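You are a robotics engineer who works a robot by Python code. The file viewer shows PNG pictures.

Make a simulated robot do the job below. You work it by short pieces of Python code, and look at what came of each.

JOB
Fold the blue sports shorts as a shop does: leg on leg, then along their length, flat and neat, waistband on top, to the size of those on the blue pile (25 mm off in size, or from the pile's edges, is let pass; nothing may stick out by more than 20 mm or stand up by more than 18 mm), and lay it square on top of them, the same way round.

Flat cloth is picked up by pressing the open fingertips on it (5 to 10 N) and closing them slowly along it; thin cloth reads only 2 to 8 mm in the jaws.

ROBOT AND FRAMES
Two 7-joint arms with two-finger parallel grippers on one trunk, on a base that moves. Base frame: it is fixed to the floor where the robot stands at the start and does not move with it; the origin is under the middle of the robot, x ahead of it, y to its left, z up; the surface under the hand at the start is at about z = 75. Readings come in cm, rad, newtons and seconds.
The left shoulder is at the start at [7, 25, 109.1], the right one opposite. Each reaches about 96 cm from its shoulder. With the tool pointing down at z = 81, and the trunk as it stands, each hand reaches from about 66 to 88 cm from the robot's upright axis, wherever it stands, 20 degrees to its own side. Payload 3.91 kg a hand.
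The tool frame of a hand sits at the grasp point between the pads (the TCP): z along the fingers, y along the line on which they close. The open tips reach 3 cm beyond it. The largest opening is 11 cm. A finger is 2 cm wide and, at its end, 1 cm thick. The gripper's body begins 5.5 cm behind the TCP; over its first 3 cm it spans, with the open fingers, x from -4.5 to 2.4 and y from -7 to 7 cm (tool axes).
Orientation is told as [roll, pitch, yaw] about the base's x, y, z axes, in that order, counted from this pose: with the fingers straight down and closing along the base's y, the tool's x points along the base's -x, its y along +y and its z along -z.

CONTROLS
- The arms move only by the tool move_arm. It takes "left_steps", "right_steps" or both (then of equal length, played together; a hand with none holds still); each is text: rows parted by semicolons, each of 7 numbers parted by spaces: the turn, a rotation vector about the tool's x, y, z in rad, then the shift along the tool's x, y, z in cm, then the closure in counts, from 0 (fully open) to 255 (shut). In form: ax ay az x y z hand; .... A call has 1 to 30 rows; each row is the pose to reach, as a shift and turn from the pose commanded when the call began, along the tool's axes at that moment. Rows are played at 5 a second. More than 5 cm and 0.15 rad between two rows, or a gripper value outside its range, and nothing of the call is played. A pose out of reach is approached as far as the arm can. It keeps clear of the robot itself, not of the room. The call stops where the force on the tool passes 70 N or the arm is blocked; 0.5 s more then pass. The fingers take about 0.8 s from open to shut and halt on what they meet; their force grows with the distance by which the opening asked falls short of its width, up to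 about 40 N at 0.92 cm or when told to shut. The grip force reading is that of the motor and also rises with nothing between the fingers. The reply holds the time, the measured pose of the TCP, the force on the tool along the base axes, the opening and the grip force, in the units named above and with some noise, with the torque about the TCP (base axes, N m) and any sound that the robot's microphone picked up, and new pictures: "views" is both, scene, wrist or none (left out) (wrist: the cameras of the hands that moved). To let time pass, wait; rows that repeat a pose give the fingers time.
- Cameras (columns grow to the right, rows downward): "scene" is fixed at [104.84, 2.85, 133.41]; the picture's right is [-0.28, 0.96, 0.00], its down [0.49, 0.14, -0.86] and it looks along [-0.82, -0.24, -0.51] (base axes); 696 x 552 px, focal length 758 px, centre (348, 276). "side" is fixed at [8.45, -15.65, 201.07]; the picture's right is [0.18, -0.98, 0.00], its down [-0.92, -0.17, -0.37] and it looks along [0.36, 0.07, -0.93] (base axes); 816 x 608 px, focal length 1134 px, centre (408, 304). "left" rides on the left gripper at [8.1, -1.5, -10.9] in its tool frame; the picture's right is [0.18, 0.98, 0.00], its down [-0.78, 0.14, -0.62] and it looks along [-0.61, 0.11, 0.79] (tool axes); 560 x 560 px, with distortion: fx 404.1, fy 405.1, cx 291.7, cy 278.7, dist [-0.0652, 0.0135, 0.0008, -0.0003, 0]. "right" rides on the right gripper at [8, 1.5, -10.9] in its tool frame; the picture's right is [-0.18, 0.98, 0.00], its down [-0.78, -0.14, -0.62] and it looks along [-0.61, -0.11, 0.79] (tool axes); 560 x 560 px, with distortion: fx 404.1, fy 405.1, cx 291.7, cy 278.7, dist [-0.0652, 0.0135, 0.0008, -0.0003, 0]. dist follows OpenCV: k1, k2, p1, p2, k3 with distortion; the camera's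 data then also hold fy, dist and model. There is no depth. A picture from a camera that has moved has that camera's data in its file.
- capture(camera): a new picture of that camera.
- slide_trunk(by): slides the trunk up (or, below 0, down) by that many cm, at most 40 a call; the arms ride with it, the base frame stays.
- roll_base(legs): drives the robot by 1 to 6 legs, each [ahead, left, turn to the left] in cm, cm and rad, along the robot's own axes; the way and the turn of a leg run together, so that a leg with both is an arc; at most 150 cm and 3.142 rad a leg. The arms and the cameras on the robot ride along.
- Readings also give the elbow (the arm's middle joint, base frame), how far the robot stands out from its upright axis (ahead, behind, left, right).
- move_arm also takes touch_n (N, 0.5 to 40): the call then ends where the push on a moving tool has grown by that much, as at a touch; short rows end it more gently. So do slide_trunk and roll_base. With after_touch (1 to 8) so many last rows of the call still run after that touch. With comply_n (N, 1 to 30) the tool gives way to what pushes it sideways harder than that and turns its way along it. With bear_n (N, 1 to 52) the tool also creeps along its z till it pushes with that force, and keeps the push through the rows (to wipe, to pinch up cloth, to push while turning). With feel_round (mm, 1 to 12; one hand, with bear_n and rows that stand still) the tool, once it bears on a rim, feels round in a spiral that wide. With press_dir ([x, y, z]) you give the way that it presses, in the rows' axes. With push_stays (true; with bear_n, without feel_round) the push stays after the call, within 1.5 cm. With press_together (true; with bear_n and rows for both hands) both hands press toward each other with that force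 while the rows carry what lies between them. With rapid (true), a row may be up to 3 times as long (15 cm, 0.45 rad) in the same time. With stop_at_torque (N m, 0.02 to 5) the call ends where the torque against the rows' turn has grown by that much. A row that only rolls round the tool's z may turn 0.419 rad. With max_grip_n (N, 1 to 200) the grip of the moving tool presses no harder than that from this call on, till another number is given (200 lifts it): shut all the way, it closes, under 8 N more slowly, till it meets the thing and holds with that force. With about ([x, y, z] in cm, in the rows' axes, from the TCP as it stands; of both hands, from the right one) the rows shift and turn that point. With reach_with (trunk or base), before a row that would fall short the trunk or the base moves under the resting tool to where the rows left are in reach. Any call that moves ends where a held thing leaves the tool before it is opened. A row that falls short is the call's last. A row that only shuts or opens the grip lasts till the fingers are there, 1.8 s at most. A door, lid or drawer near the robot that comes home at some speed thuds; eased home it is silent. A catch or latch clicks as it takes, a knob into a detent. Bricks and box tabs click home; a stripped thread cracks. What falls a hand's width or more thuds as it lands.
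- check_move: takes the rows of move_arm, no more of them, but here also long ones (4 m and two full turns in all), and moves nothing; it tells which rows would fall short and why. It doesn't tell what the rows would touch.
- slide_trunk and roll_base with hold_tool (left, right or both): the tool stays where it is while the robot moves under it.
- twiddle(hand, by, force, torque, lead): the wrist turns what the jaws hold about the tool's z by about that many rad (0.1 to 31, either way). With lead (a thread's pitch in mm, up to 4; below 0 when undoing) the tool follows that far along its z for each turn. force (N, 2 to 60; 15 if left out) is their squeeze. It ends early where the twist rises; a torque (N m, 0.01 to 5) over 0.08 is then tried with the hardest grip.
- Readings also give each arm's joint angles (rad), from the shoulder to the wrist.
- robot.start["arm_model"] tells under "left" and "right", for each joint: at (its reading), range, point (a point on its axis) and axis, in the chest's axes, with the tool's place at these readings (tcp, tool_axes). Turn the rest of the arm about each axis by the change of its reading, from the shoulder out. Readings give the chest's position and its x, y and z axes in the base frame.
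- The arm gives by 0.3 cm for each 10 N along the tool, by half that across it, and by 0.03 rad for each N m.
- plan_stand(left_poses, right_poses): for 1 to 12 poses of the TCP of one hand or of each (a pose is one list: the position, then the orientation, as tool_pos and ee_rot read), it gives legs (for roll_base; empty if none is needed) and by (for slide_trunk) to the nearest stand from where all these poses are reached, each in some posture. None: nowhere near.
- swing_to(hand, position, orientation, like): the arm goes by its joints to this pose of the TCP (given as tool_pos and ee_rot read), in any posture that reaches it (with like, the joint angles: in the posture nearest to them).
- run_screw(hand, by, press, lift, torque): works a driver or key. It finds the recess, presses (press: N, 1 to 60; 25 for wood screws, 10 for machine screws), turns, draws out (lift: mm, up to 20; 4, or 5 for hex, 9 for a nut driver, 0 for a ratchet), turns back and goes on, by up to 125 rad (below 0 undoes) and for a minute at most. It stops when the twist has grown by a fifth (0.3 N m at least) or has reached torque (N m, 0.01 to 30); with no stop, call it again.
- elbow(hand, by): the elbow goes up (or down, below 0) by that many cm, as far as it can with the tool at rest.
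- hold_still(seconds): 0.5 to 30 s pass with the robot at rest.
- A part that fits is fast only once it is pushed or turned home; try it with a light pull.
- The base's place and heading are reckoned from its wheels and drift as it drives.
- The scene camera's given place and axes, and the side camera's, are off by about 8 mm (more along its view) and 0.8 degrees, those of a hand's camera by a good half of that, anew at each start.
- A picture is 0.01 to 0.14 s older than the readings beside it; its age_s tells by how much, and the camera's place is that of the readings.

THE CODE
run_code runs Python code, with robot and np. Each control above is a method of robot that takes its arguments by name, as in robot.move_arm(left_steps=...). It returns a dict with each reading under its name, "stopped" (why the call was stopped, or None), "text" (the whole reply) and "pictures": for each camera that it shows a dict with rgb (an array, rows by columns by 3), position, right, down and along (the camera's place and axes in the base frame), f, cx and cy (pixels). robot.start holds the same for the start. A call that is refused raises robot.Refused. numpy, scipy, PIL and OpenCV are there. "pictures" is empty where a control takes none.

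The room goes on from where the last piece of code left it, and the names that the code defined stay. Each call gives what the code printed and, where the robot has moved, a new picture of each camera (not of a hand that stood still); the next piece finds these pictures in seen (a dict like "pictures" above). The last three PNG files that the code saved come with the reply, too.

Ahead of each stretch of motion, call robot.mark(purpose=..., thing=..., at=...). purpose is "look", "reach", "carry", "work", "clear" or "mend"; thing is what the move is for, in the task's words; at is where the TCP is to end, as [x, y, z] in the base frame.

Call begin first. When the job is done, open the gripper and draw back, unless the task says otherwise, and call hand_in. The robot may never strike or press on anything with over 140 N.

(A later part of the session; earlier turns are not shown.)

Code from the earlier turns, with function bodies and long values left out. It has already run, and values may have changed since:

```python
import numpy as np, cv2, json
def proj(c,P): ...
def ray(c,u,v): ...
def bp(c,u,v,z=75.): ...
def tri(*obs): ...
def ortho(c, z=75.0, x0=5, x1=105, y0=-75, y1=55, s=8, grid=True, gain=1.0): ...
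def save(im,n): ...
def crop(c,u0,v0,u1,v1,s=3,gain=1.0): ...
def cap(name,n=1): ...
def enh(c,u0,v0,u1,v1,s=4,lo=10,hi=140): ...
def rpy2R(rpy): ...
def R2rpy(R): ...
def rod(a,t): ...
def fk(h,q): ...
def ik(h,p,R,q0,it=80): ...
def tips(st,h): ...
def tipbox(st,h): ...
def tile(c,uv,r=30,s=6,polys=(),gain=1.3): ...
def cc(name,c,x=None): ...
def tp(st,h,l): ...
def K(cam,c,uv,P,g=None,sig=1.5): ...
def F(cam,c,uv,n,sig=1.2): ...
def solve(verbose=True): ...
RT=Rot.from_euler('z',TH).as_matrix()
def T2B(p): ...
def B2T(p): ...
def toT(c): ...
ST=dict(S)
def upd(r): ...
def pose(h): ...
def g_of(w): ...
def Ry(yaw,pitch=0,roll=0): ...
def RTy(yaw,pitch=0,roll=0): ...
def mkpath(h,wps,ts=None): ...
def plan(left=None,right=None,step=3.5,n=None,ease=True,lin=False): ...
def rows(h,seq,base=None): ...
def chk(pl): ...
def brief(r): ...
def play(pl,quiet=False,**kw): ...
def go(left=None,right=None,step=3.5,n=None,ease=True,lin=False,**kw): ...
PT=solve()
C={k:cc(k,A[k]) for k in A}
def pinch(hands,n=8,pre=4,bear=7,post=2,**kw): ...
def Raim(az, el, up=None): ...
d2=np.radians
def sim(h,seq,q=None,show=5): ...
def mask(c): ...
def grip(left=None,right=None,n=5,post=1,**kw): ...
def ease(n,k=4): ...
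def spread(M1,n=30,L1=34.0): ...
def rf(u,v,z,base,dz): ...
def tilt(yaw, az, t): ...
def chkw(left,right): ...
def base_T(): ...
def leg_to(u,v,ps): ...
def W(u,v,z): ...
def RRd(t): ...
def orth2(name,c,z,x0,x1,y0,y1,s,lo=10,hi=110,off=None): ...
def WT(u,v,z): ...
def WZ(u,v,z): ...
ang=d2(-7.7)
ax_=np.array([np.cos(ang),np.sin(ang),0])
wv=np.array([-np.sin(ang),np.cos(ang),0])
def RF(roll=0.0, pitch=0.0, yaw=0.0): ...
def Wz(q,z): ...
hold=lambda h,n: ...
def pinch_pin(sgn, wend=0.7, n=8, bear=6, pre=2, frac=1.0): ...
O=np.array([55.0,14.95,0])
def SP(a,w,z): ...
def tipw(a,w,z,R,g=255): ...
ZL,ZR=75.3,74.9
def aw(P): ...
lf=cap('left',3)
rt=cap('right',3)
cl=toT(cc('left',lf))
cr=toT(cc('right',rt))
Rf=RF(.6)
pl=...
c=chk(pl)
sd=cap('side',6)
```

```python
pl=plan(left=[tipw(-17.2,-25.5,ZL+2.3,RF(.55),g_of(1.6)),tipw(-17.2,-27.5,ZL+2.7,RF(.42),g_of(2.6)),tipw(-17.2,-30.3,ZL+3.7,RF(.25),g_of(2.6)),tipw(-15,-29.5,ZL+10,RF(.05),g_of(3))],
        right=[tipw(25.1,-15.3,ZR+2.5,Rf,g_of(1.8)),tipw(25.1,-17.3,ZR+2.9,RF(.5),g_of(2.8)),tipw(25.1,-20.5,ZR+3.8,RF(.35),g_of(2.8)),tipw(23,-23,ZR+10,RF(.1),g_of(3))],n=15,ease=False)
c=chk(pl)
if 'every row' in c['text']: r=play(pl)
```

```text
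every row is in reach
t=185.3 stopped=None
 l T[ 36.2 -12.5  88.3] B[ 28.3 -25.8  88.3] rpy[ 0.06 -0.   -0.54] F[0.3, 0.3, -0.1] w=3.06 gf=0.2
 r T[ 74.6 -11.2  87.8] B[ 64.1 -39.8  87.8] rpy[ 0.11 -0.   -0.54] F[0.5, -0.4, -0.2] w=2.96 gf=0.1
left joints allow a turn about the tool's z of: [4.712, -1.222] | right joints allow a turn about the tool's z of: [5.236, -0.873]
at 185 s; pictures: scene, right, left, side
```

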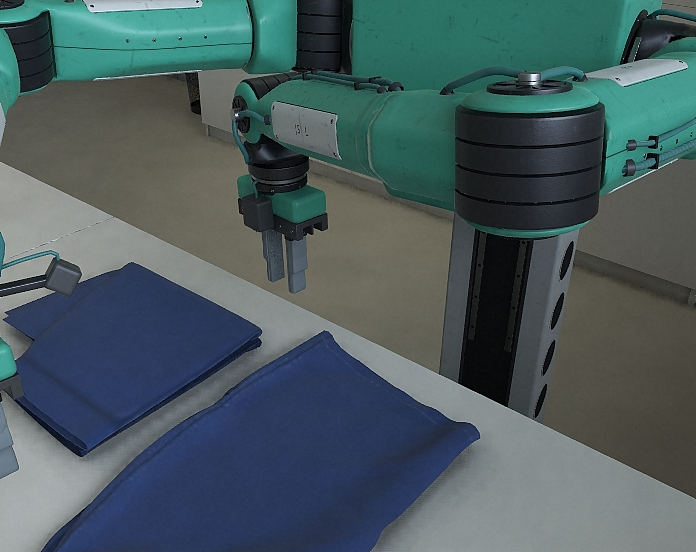

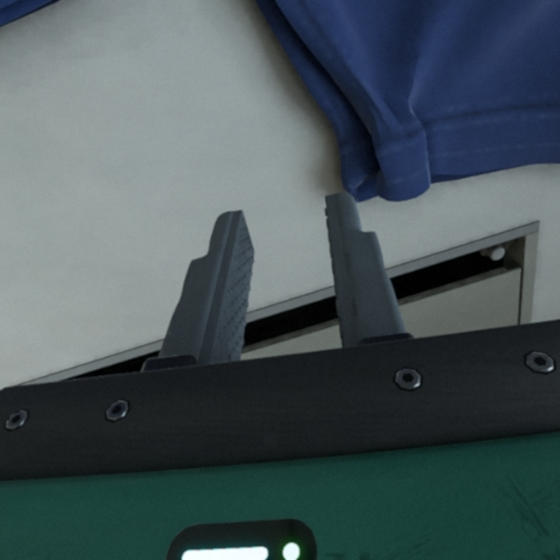

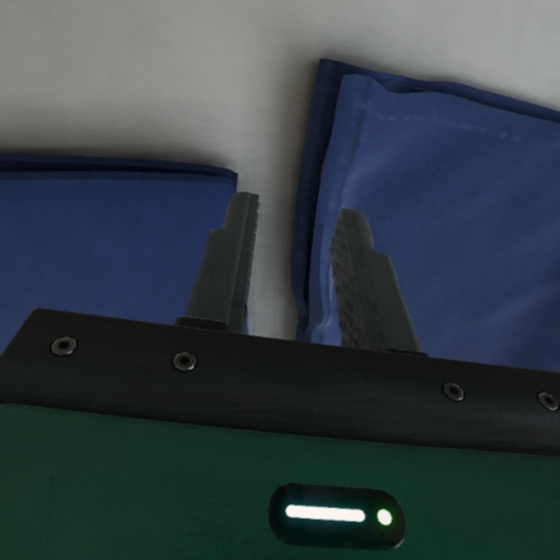

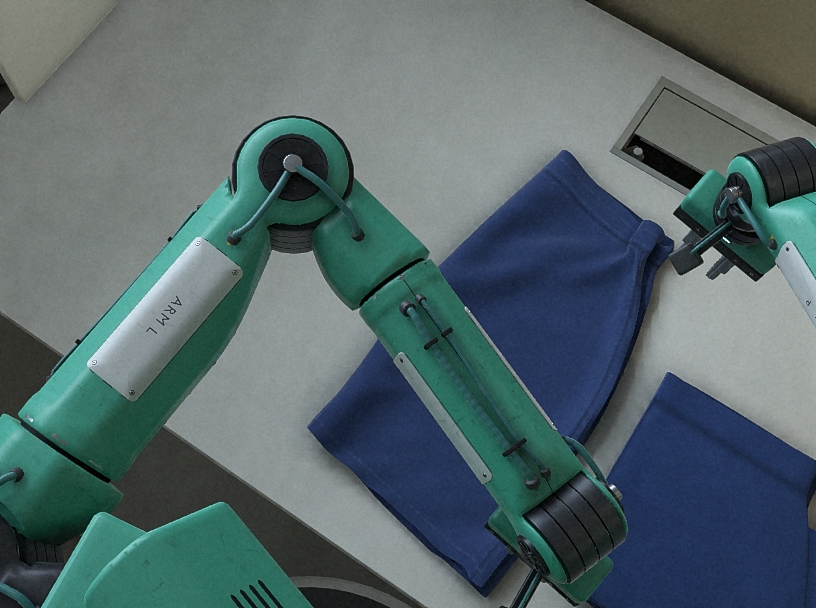

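```python
rt=cap('right',10); sd=cap('side',10)
save(np.hstack([enh(rt,280,20,520,240,4,10,130),enh(sd,590,190,700,300,8,10,110)]),'c1')
save(orth2('side',sd,76.3,25,90,-20,30,15,10,100),'c2')
cr=toT(cc('right',rt)); cs=toT(cc('side',sd)); cs['position']=cs['position']+np.array([-.3,-.5,0])
for n,a,b in (('bump far',(408,199),(648,220)),('kink',(424,124),(630,241)),('low corner',(356,200),(668,240))):
    P,e=tri((cr,*a),(cs,*b)); print(n,aw(P),e)
```

```text
bump far [ 29.89 -14.29  72.91] [np.float64(0.24), np.float64(0.24)]
kink [ 23.1  -15.08  78.11] [np.float64(0.16), np.float64(0.16)]
low corner [ 30.67 -17.51  70.21] [np.float64(0.19), np.float64(0.19)]
at 185 s; pictures: c1.png, c2.png
```

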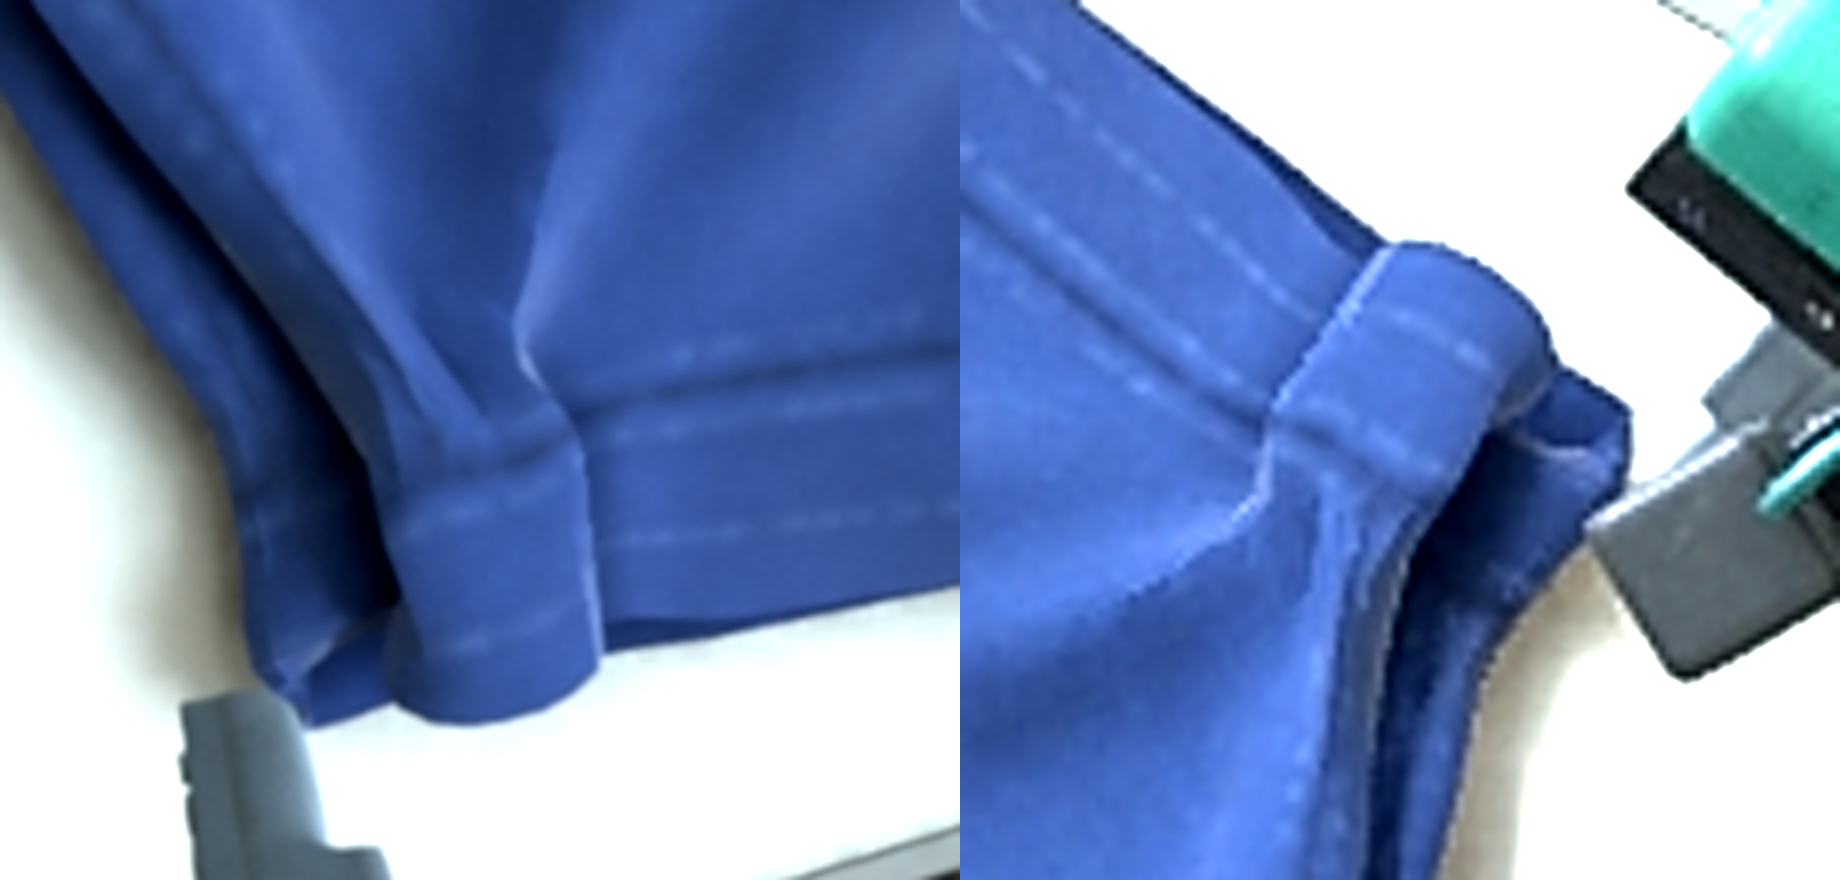

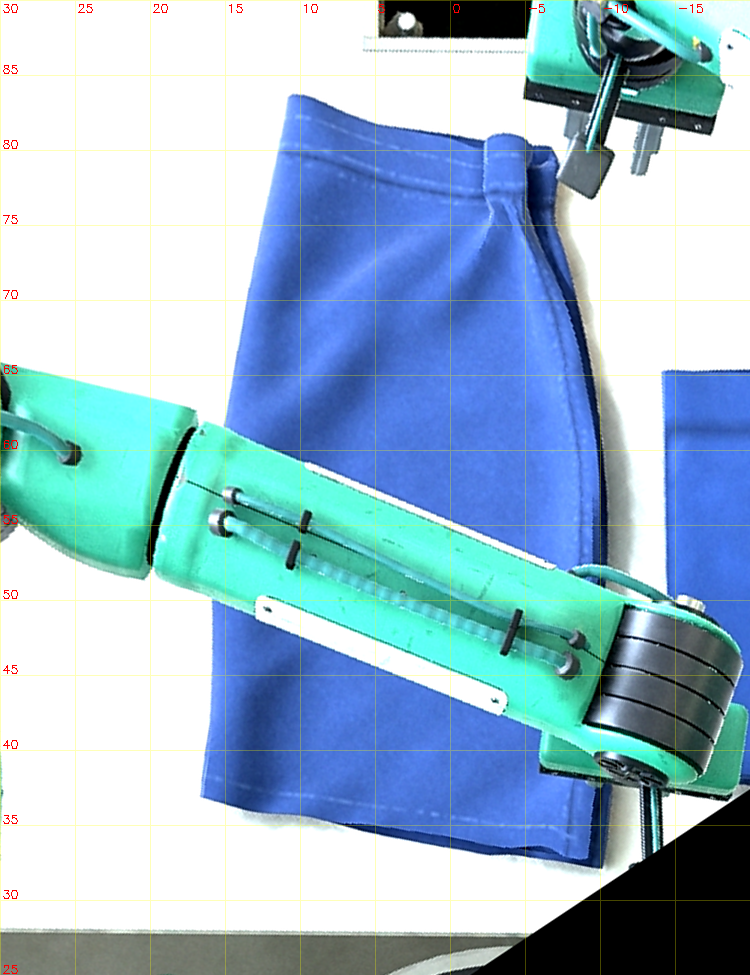

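```python
O=np.array([55.0,15.2,0])
RG=RTy(ang-np.pi/2)
robot.mark(purpose='work',thing='blue sports shorts: flatten the upper waist corner',at=list(np.round(SP(25.3,-20,81),1)))
pl=plan(left=[tipw(-10,-20,ZL+12,RTy(ang-.5),g_of(5)),tipw(-3,-8,ZL+11,RTy(ang-1.2),g_of(7)),tipw(1,-3,ZL+9,RG,g_of(7))],
        right=[tipw(24.5,-16,ZR+8,RF(0),255),tipw(25.2,-11.5,ZR+5,RF(0),255),tipw(25.3,-11.3,ZR+1.7,RF(0),255)],step=3.3)
c=chk(pl)
if 'every row' in c['text']:
    r=play(pl,quiet=True)
    r=go(right=[tipw(25.3,-14.5,ZR+1.8,RF(0)),tipw(25.3,-17.5,ZR+2.5,RF(0)),tipw(25.2,-20,ZR+4,RF(0)),tipw(23,-23,ZR+8,RF(0))],step=1.4)
rt=cap('right',6); sd=cap('side',8)
save(np.hstack([enh(rt,280,20,520,240,4,10,130),enh(sd,590,190,700,300,8,10,110)]),'c1')
```

```text
every row is in reach
t=192.2 stopped=None
 l T[55.6 12.1 87.1] B[ 55.9 -10.8  87.1] rpy[-0.   -0.01 -2.11] F[-0.3, 0.0, 0.2] w=6.97 gf=0.1
 r T[ 74.7 -10.8  85.9] B[ 64.4 -39.4  85.9] rpy[ 0.    0.   -0.54] F[0.6, -0.4, -0.5] w=0.00 gf=31.0
right joints allow a turn about the tool's z of: [5.061, -0.873]
at 192 s; pictures: scene, right, left, side, c1.png
```

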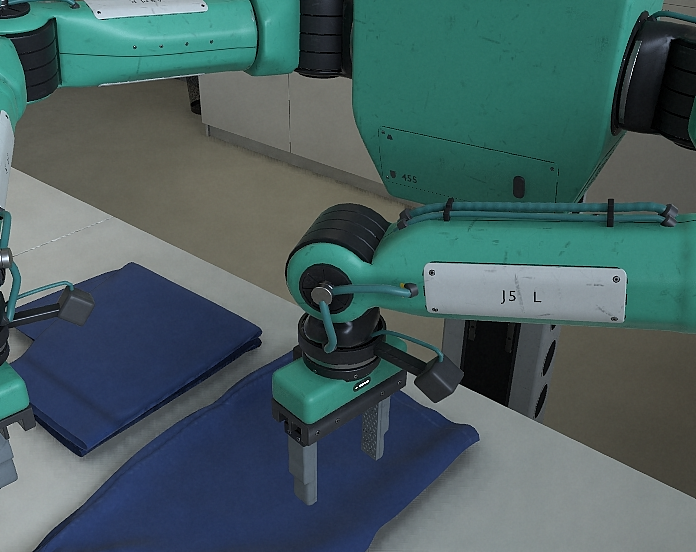

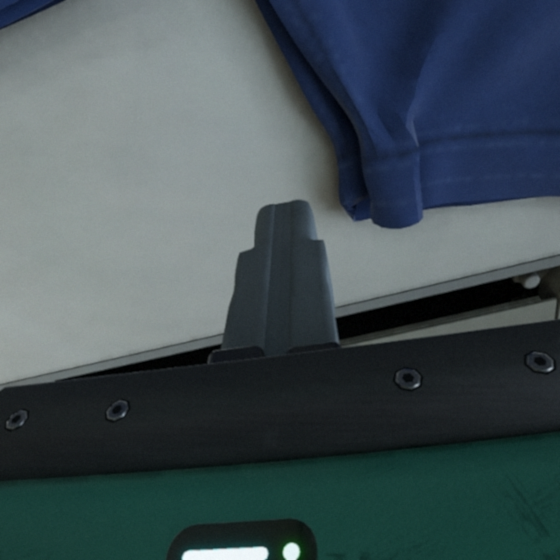

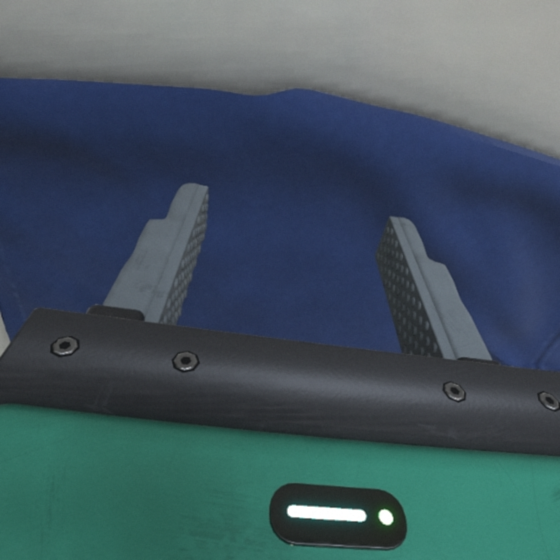

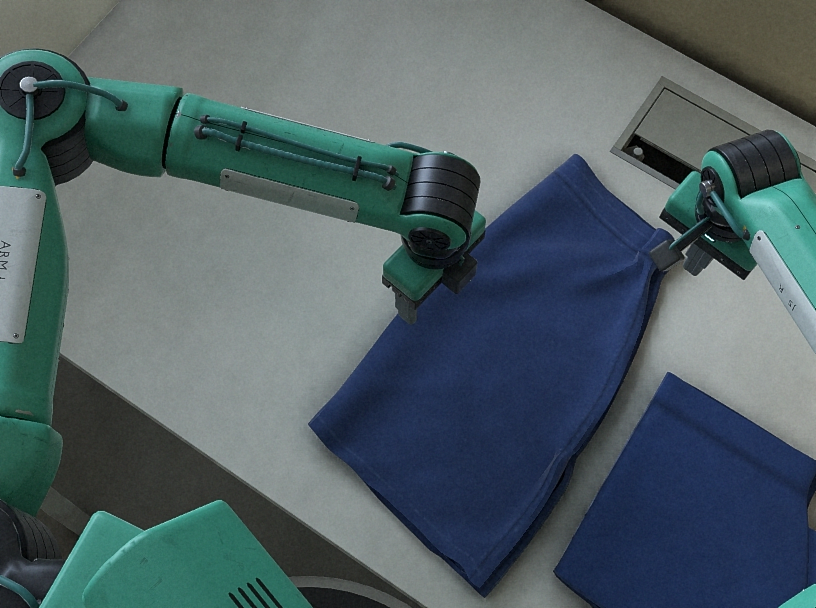

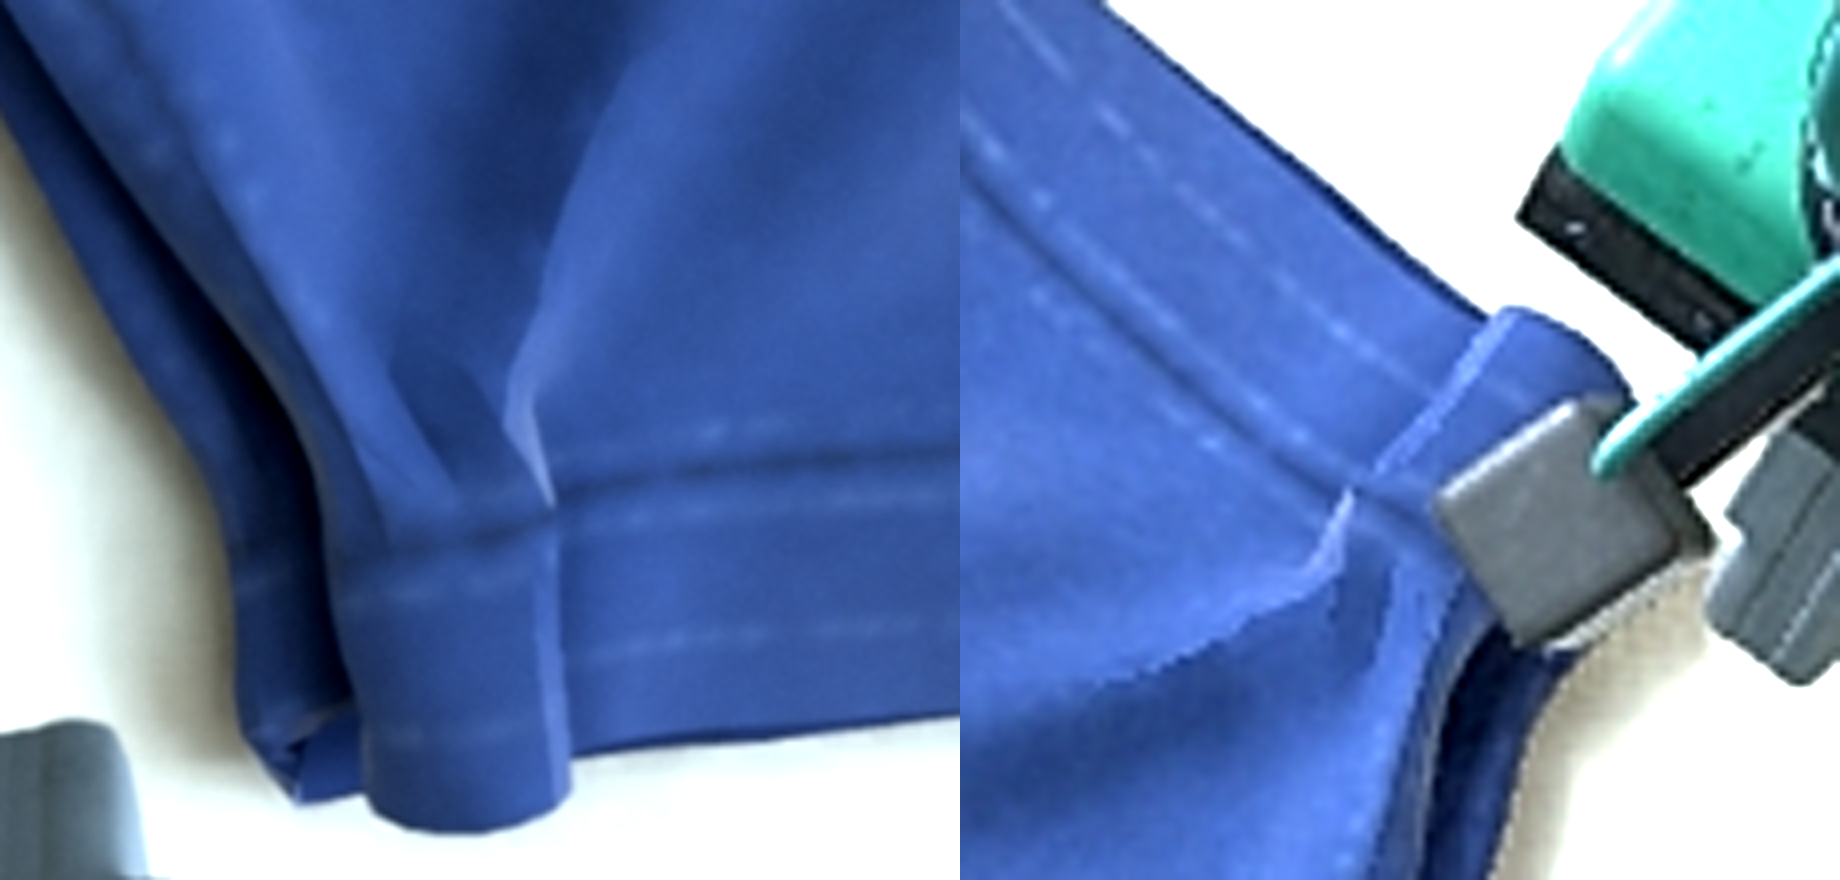

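```python
save(orth2('side',sd,76.2,25,90,-20,30,15,10,100),'c1')
lf=cap('left',5); save(orth2('left',lf,76.5,40,72,-5,22,28,10,140),'c2')
print(proj(cc('side',sd),tp(ST,'left',(0,-4,3))),proj(cc('side',sd),tp(ST,'left',(0,4,3))))
sc=cap('scene',3)
ts=[tile(sc,proj(cc('scene',sc),t),polys=[b],s=6) for t,b in zip(tips(ST,'left'),tipbox(ST,'left'))]+[tile(sd,proj(cc('side',sd),t),polys=[b],s=6) for t,b in zip(tips(ST,'left'),tipbox(ST,'left'))]
save(np.hstack(ts),'c3')
```

```text
[408.79 318.5 ] [456.01 268.48]
at 192 s; pictures: c1.png, c2.png, c3.png
```

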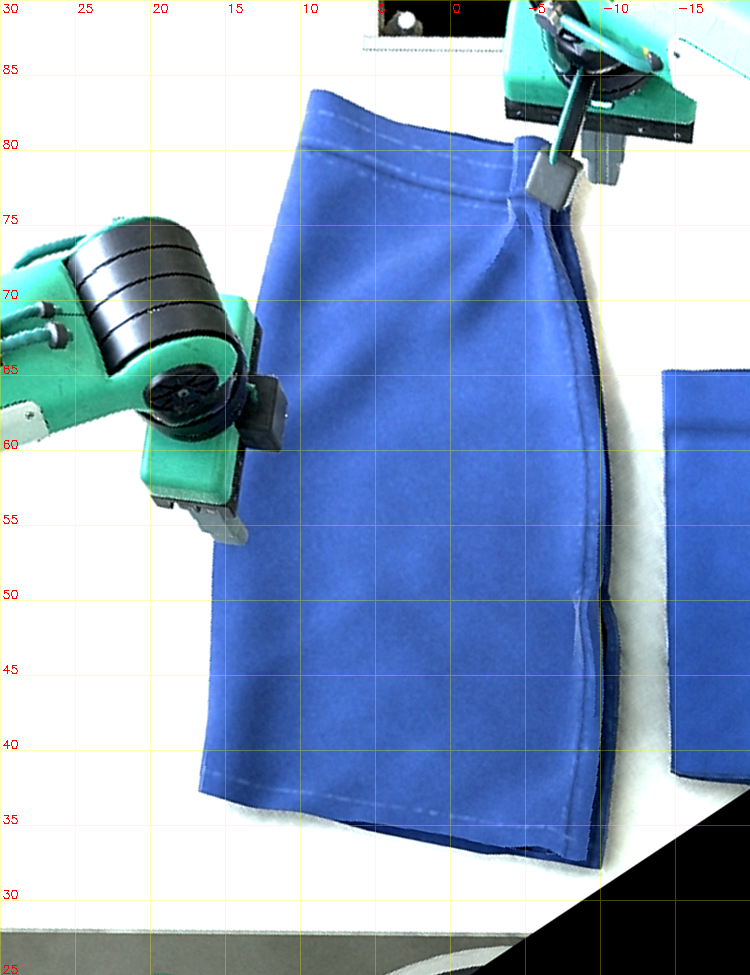

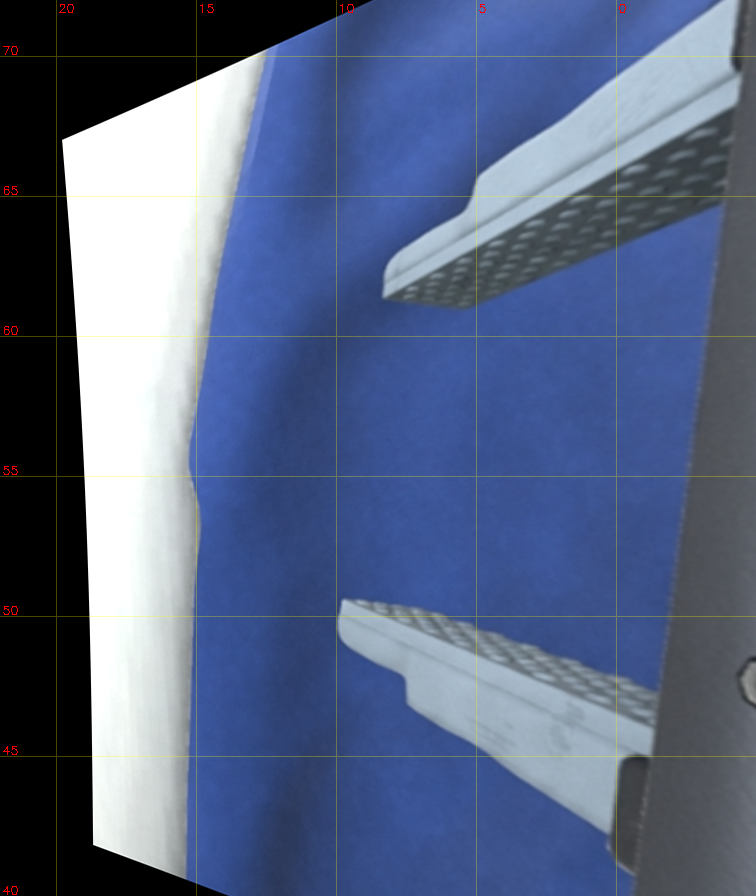

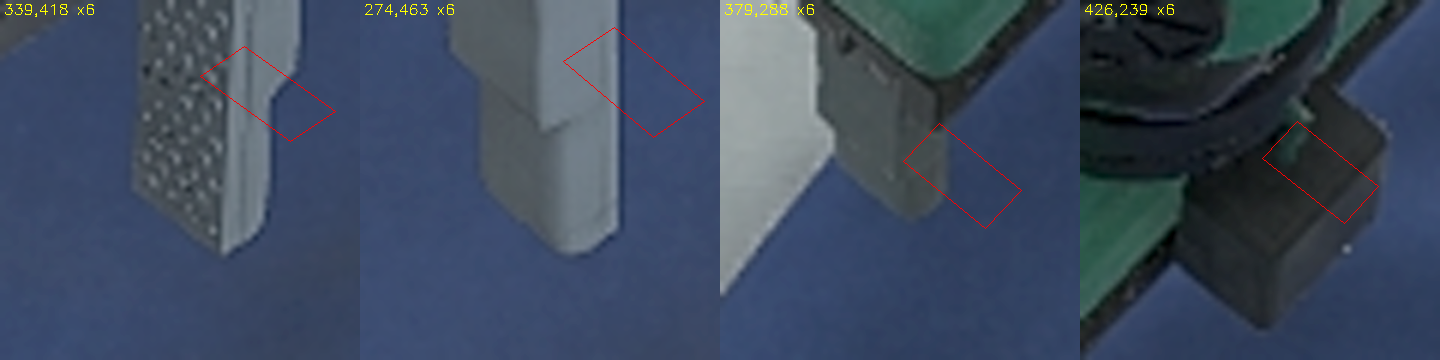

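```python
a2=d2(-10.5); RG=RTy(a2-np.pi/2); g7=g_of(7)
QL=np.array([56.5,11.8]); QR=np.array([52.75,-7.25])
robot.mark(purpose='reach',thing='blue sports shorts, at the line of the fold along their length',at=list(np.round(Wz(QR,78.5),1)))
pl=plan(left=[(Wz(QL,86),RG,g7),(Wz(QL,84.5),RG,g7),(Wz(QL,83),RG,g7)],
        right=[(W(66,-10,88),RTy(-.8),g_of(3)),(W(56,-8,87),RTy(-1.6),g7),(Wz(QR,83),RG,g7)],step=3.2)
c=chk(pl)
if 'every row' in c['text']: r=play(pl)
rt=cap('right',4); lf=cap('left',4)
save(np.hstack([orth2('left',lf,76.3,44,66,4,22,28,10,140),orth2('right',rt,76,44,66,-16,2,28,10,140)]),'c1')
```

```text
every row is in reach
t=196.4 stopped=None
 l T[56.5 11.8 83. ] B[ 56.6 -11.5  83. ] rpy[-0.    0.   -2.16] F[0.0, -0.3, 0.0] w=6.97 gf=0.1
 r T[52.7 -7.2 82.9] B[ 45.6 -27.4  82.9] rpy[ 0.   -0.   -2.16] F[0.3, -0.6, -0.3] w=7.00 gf=0.2
left joints allow a turn about the tool's z of: [2.269, -3.491] | right joints allow a turn about the tool's z of: [2.793, -3.142]
at 196 s; pictures: scene, right, left, side, c1.png
```

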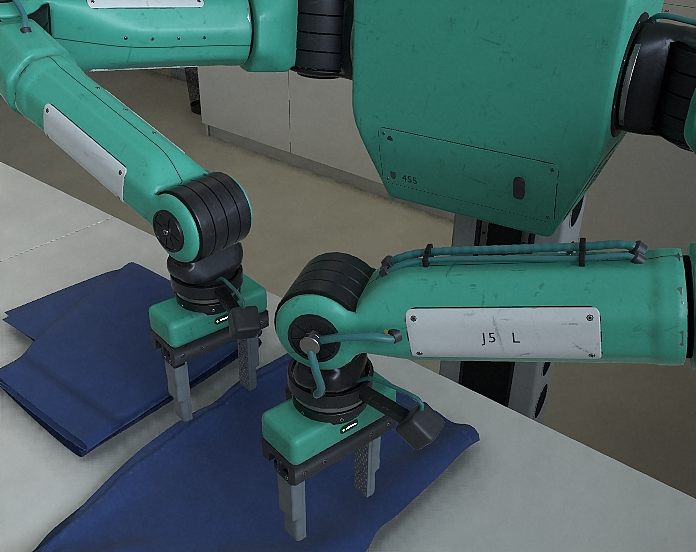

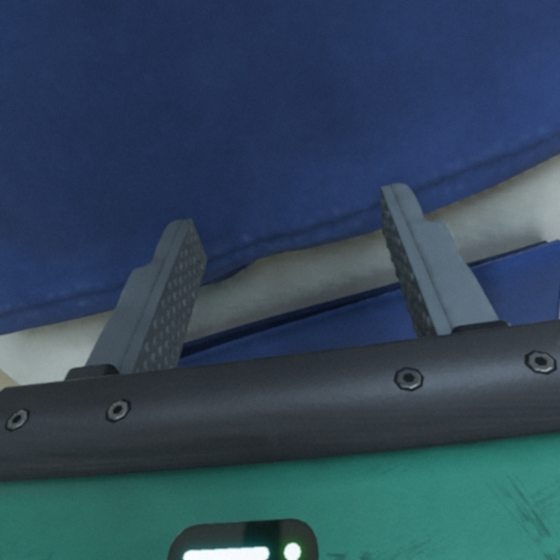

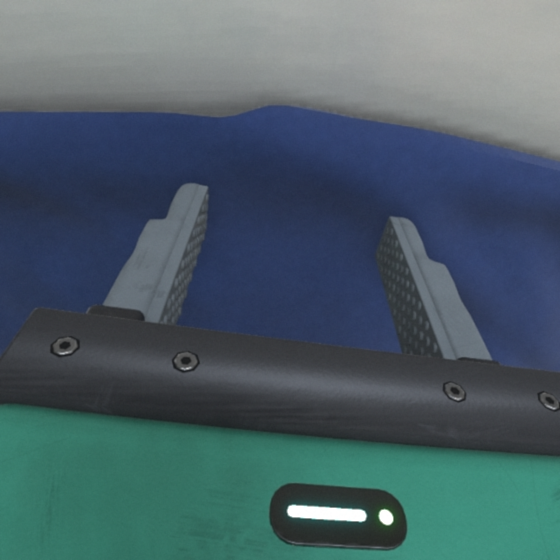

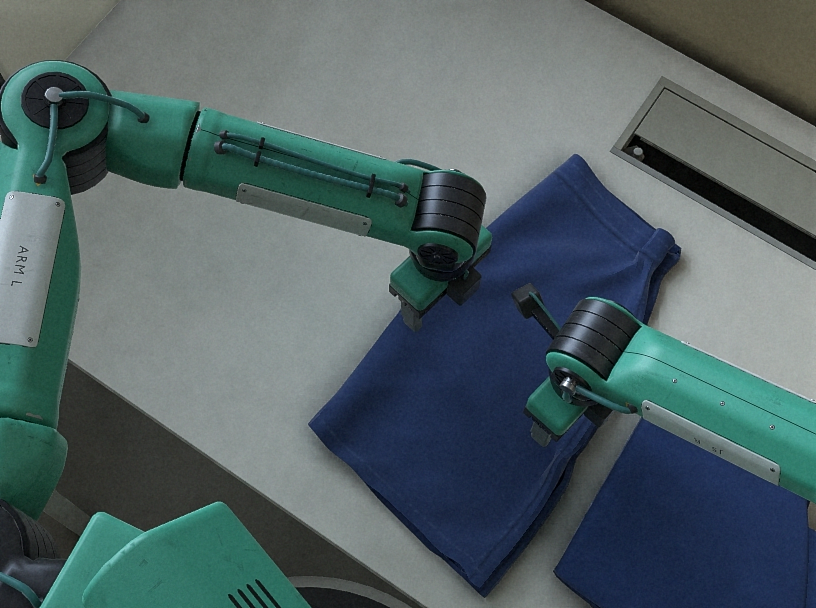

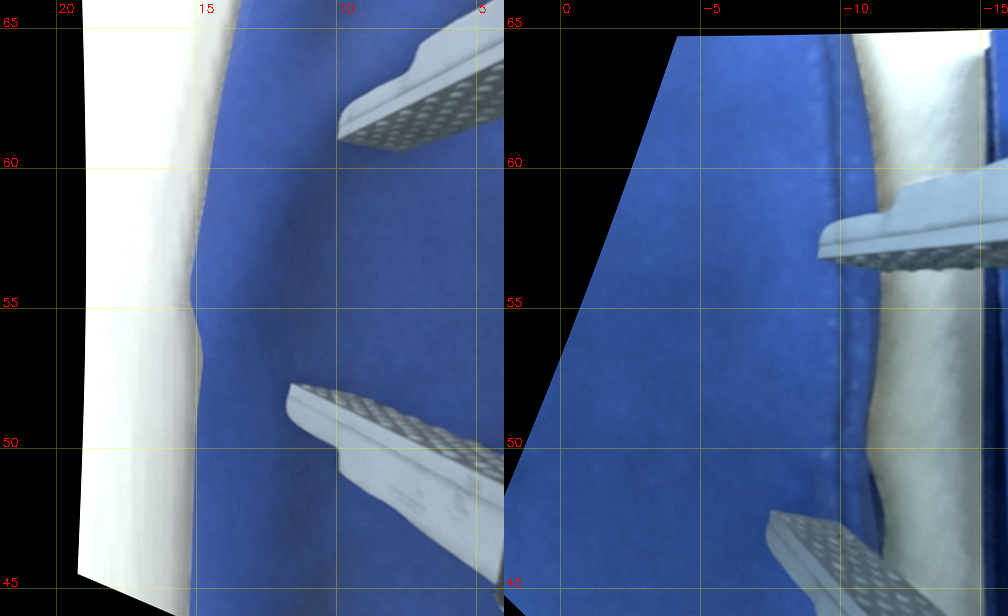

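```python
r=go(left=[(Wz(QL,79.7),RG,g7)],right=[(Wz(QR,79.2),RG,g7)],n=5,quiet=True)
r=upd(robot.move_arm(left_steps=hold('left',5),right_steps=hold('right',5),bear_n=8)); brief(r)
r=pinch(['left','right'],n=10,pre=1,bear=8,post=1)
```

```text
t=199.3 stopped=None
 l T[56.5 11.8 78.9] B[ 56.6 -11.5  78.9] rpy[ 0.   -0.   -2.15] F[0.5, -0.5, 5.3] w=6.97 gf=0.0
 r T[52.8 -7.2 78.2] B[ 45.6 -27.5  78.2] rpy[-0.    0.   -2.17] F[0.6, -1.0, 8.7] w=7.00 gf=0.0
left joints allow a turn about the tool's z of: [2.269, -3.665] | right joints allow a turn about the tool's z of: [2.793, -3.142]
t=202.2 stopped=None
 l T[56.5 11.7 78.9] B[ 56.5 -11.6  78.9] rpy[ 0.01  0.   -2.15] F[-1.3, -1.2, 7.9] w=0.82 gf=29.2
 r T[52.7 -7.2 78.3] B[ 45.6 -27.4  78.3] rpy[ 0.    0.   -2.16] F[0.6, 0.0, 5.5] w=0.82 gf=28.2
left joints allow a turn about the tool's z of: [2.269, -3.665] | right joints allow a turn about the tool's z of: [2.793, -3.142]
at 202 s; pictures: scene, right, left, side
```

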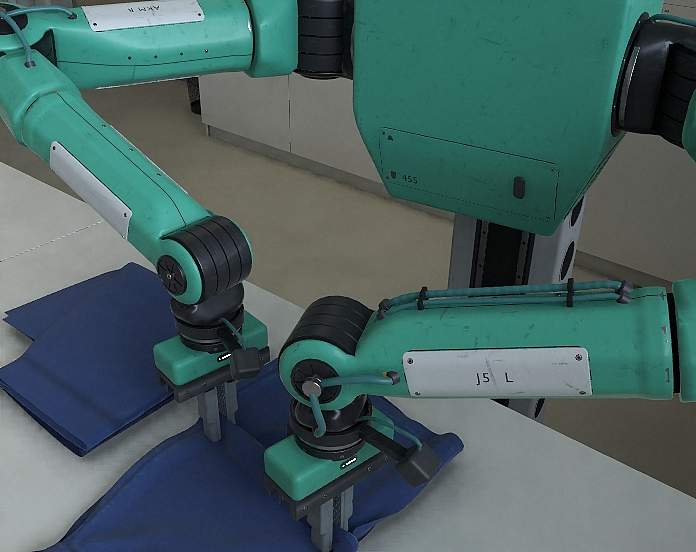

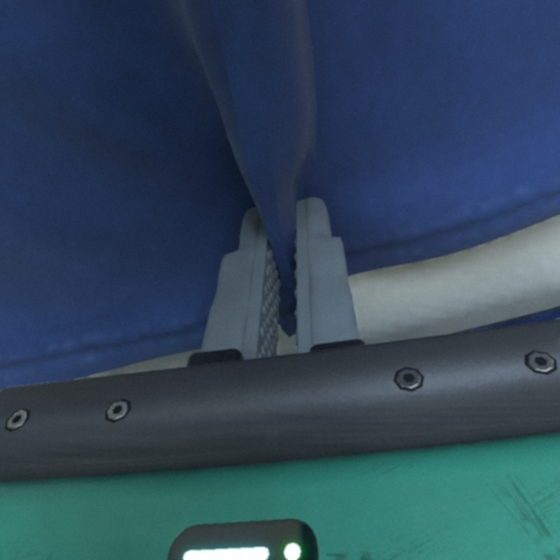

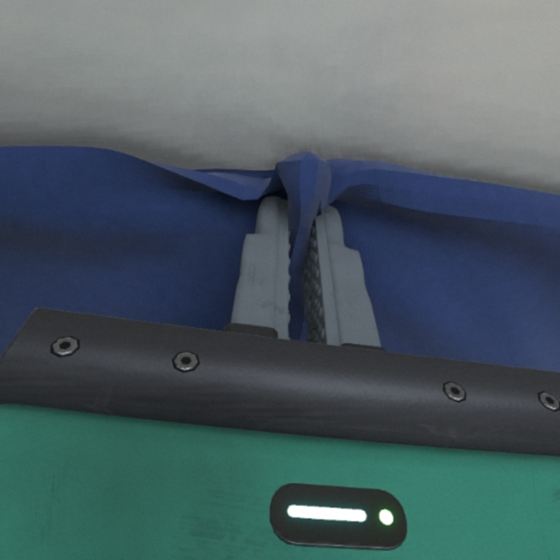

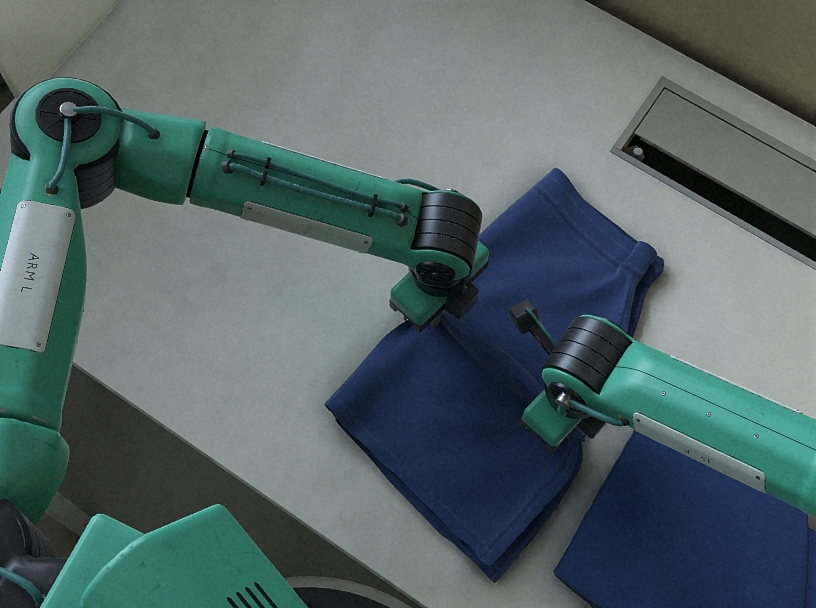

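```python
robot.mark(purpose='work',thing='blue sports shorts: fold along their length',at=list(np.round(Wz(QR,107),1)))
r=go(left=[(Wz(QL,88.7),RG)],right=[(Wz(QR,88.2),RG)],step=1.6)
```

```text
t=204.4 stopped=None
 l T[56.5 11.9 88.4] B[ 56.6 -11.4  88.4] rpy[ 0.    0.   -2.16] F[-0.4, -0.8, -0.9] w=0.82 gf=29.0
 r T[52.8 -7.3 87.9] B[ 45.6 -27.6  87.9] rpy[ 0.    0.   -2.16] F[1.5, 0.5, -0.9] w=0.79 gf=27.3
left joints allow a turn about the tool's z of: [2.269, -3.665] | right joints allow a turn about the tool's z of: [2.793, -3.142]
at 204 s; pictures: scene, right, left, side
```

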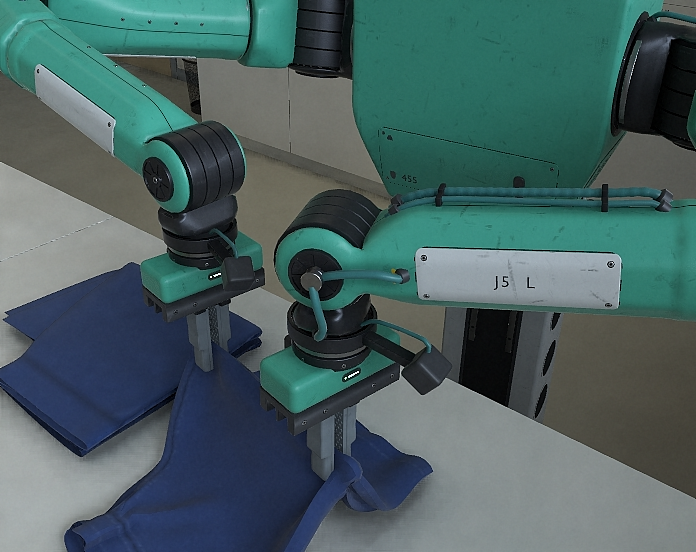

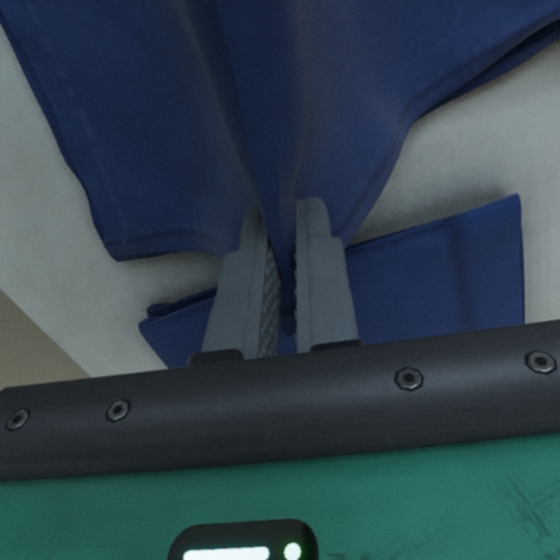

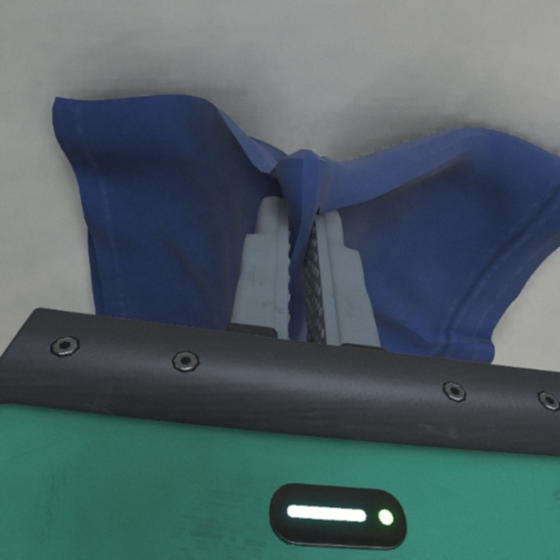

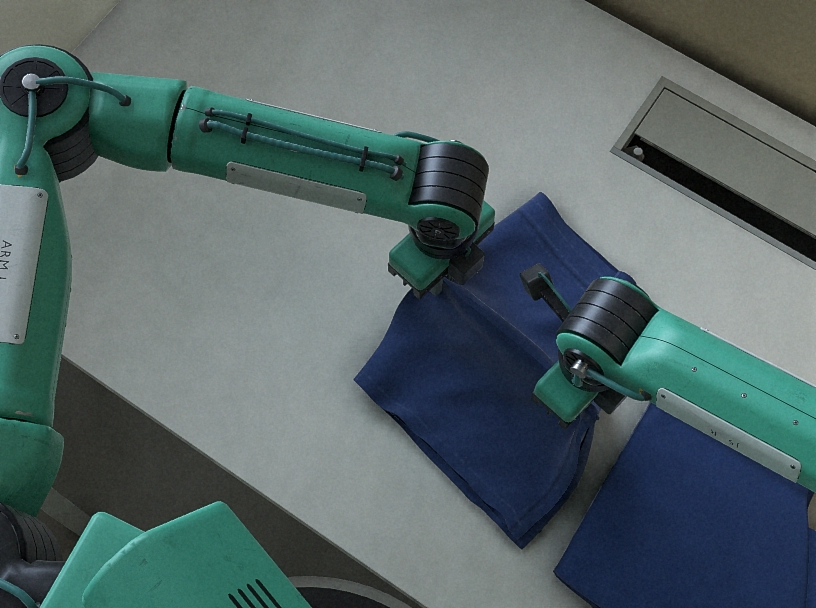

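```python
D=np.linalg.norm(QL-QR); print(D)
DZ=.55   # left reads this much higher than right at the same true height
def pair(cu,cv,ztip,yaw,tilt=0.,g=255,d=None):
    # centre of the two fingertips (table frame, told), yaw of the fold's normal; tilt>0: fingers point away from the robot
    d=D if d is None else d
    w=np.array([-np.sin(yaw),np.cos(yaw),0]); R=RT@rod(w,-tilt)@Ry(yaw-np.pi/2); c=np.array([cu,cv,ztip])
    return ((T2B(c+w*d/2+[0,0,DZ])-3*R[:,2],R,g),(T2B(c-w*d/2)-3*R[:,2],R,g))
def pplan(ps,**kw): return plan(left=[p[0] for p in ps],right=[p[1] for p in ps],**kw)
b=base_T(); cen=(QL+QR)/2; tgt=b[:2]+58*np.array([np.cos(b[2]),np.sin(b[2])]); print(b,tgt)
pl=pplan([pair(*cen,96,a2),pair(*(cen*.7+tgt*.3),102.5,a2+.1),pair(*tgt,105,b[2])],step=2.0)
c=chk(pl)
if 'every row' in c['text']: r=play(pl)
```

```text
19.415586522173367
[ 2.65 -1.71  0.15] [60.03  6.76]
every row is in reach
t=208.0 stopped=None
 l T[ 58.8  16.4 108.5] B[ 60.5  -8.2 108.5] rpy[-0.01  0.   -1.84] F[-0.3, -0.4, -1.3] w=0.82 gf=28.9
 r T[ 61.5  -2.6 108. ] B[ 55.4 -26.7 108. ] rpy[-0.   -0.   -1.83] F[0.5, -0.2, -1.7] w=0.76 gf=26.1
left joints allow a turn about the tool's z of: [2.618, -3.84] | right joints allow a turn about the tool's z of: [3.84, -2.618]
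at 208 s; pictures: scene, right, left, side
```

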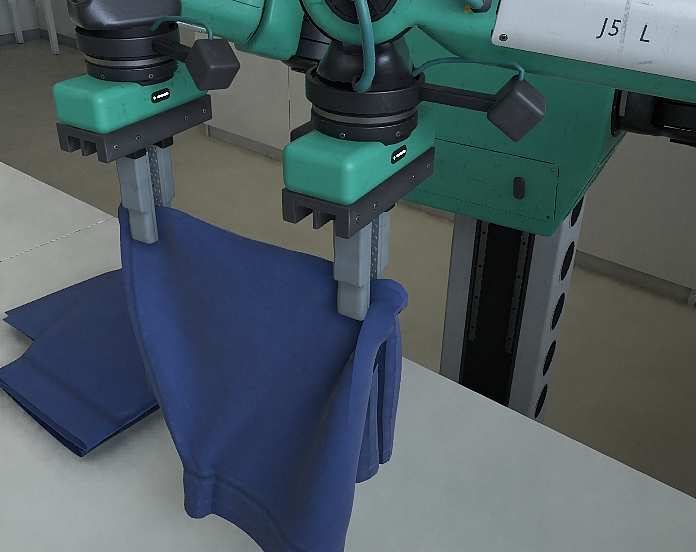

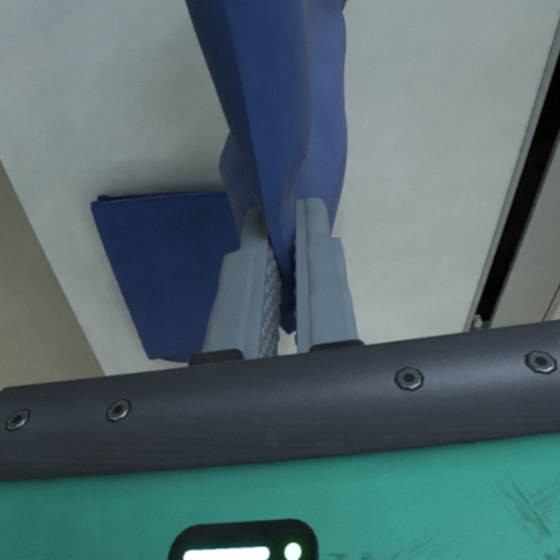

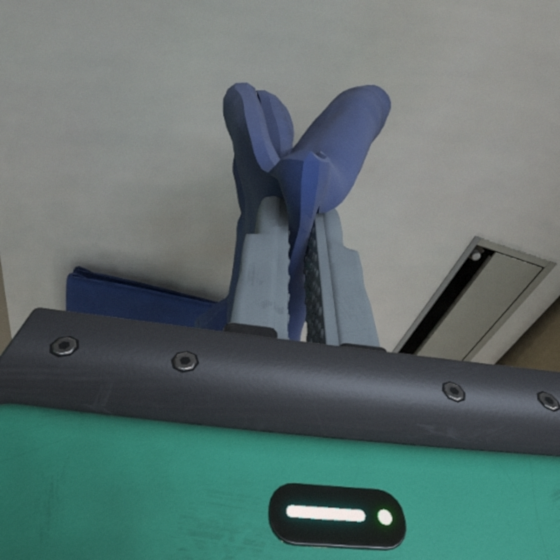

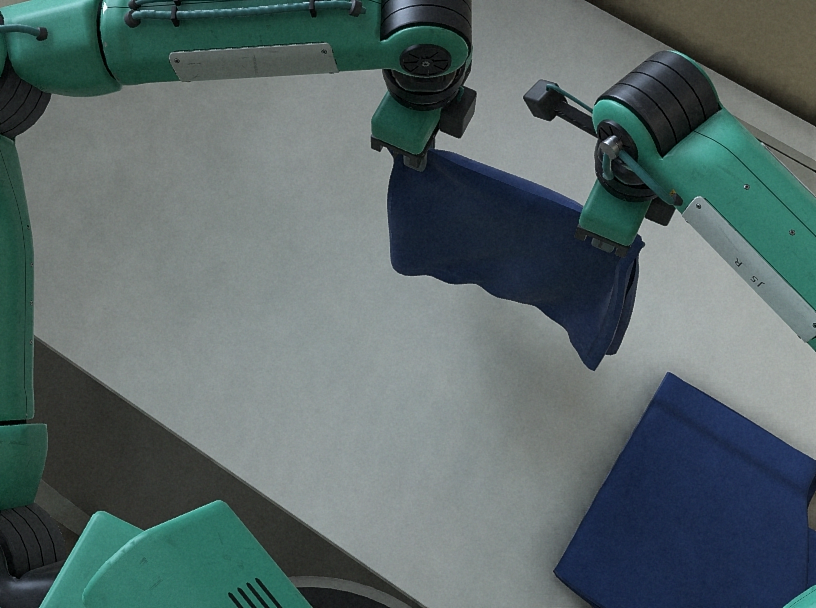

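```python
sc=cap('scene',1); lf=cap('left',1); rt=cap('right',1); sd=cap('side',1)
save(enh(sc,100,180,430,552,3,10,130),'c1')
cs=toT(cc('scene',sc)); cd=toT(cc('side',sd)); cl=toT(cc('left',lf)); cr=toT(cc('right',rt))
print('hem outer',tri((cd,594,370),(cr,221,165)))
print('hem inner',tri((cd,397,273),(cl,238,84)), tri((cs,388,462),(cl,238,84)))
for u in (60,62,64):
    d=ray(cs,197,518); print(cs['position']+d*(u-cs['position'][0])/d[0])
print('waist left',[bp(cl,378,88,z) for z in (80,81,82)])
print('right partition', [bp(toT(C['scene']),0,262,75),bp(toT(C['scene']),108,219,75)])
```

```text
hem outer (array([56.11, -7.37, 88.39]), [np.float64(0.05), np.float64(0.05)])
hem inner (array([54.38, 16.07, 86.94]), [np.float64(0.03), np.float64(0.03)]) (array([54.27, 16.3 , 86.86]), [np.float64(0.24), np.float64(0.24)])
[60.   -3.34 70.35]
[62.   -0.58 74.14]
[64.    2.17 77.94]
waist left [array([66.17, 18.13, 80.  ]), array([65.91, 18.28, 81.  ]), array([65.65, 18.43, 82.  ])]
right partition [array([ 48.72, -60.33,  75.  ]), array([ 29.37, -60.05,  75.  ])]
at 211 s; pictures: c1.png
```

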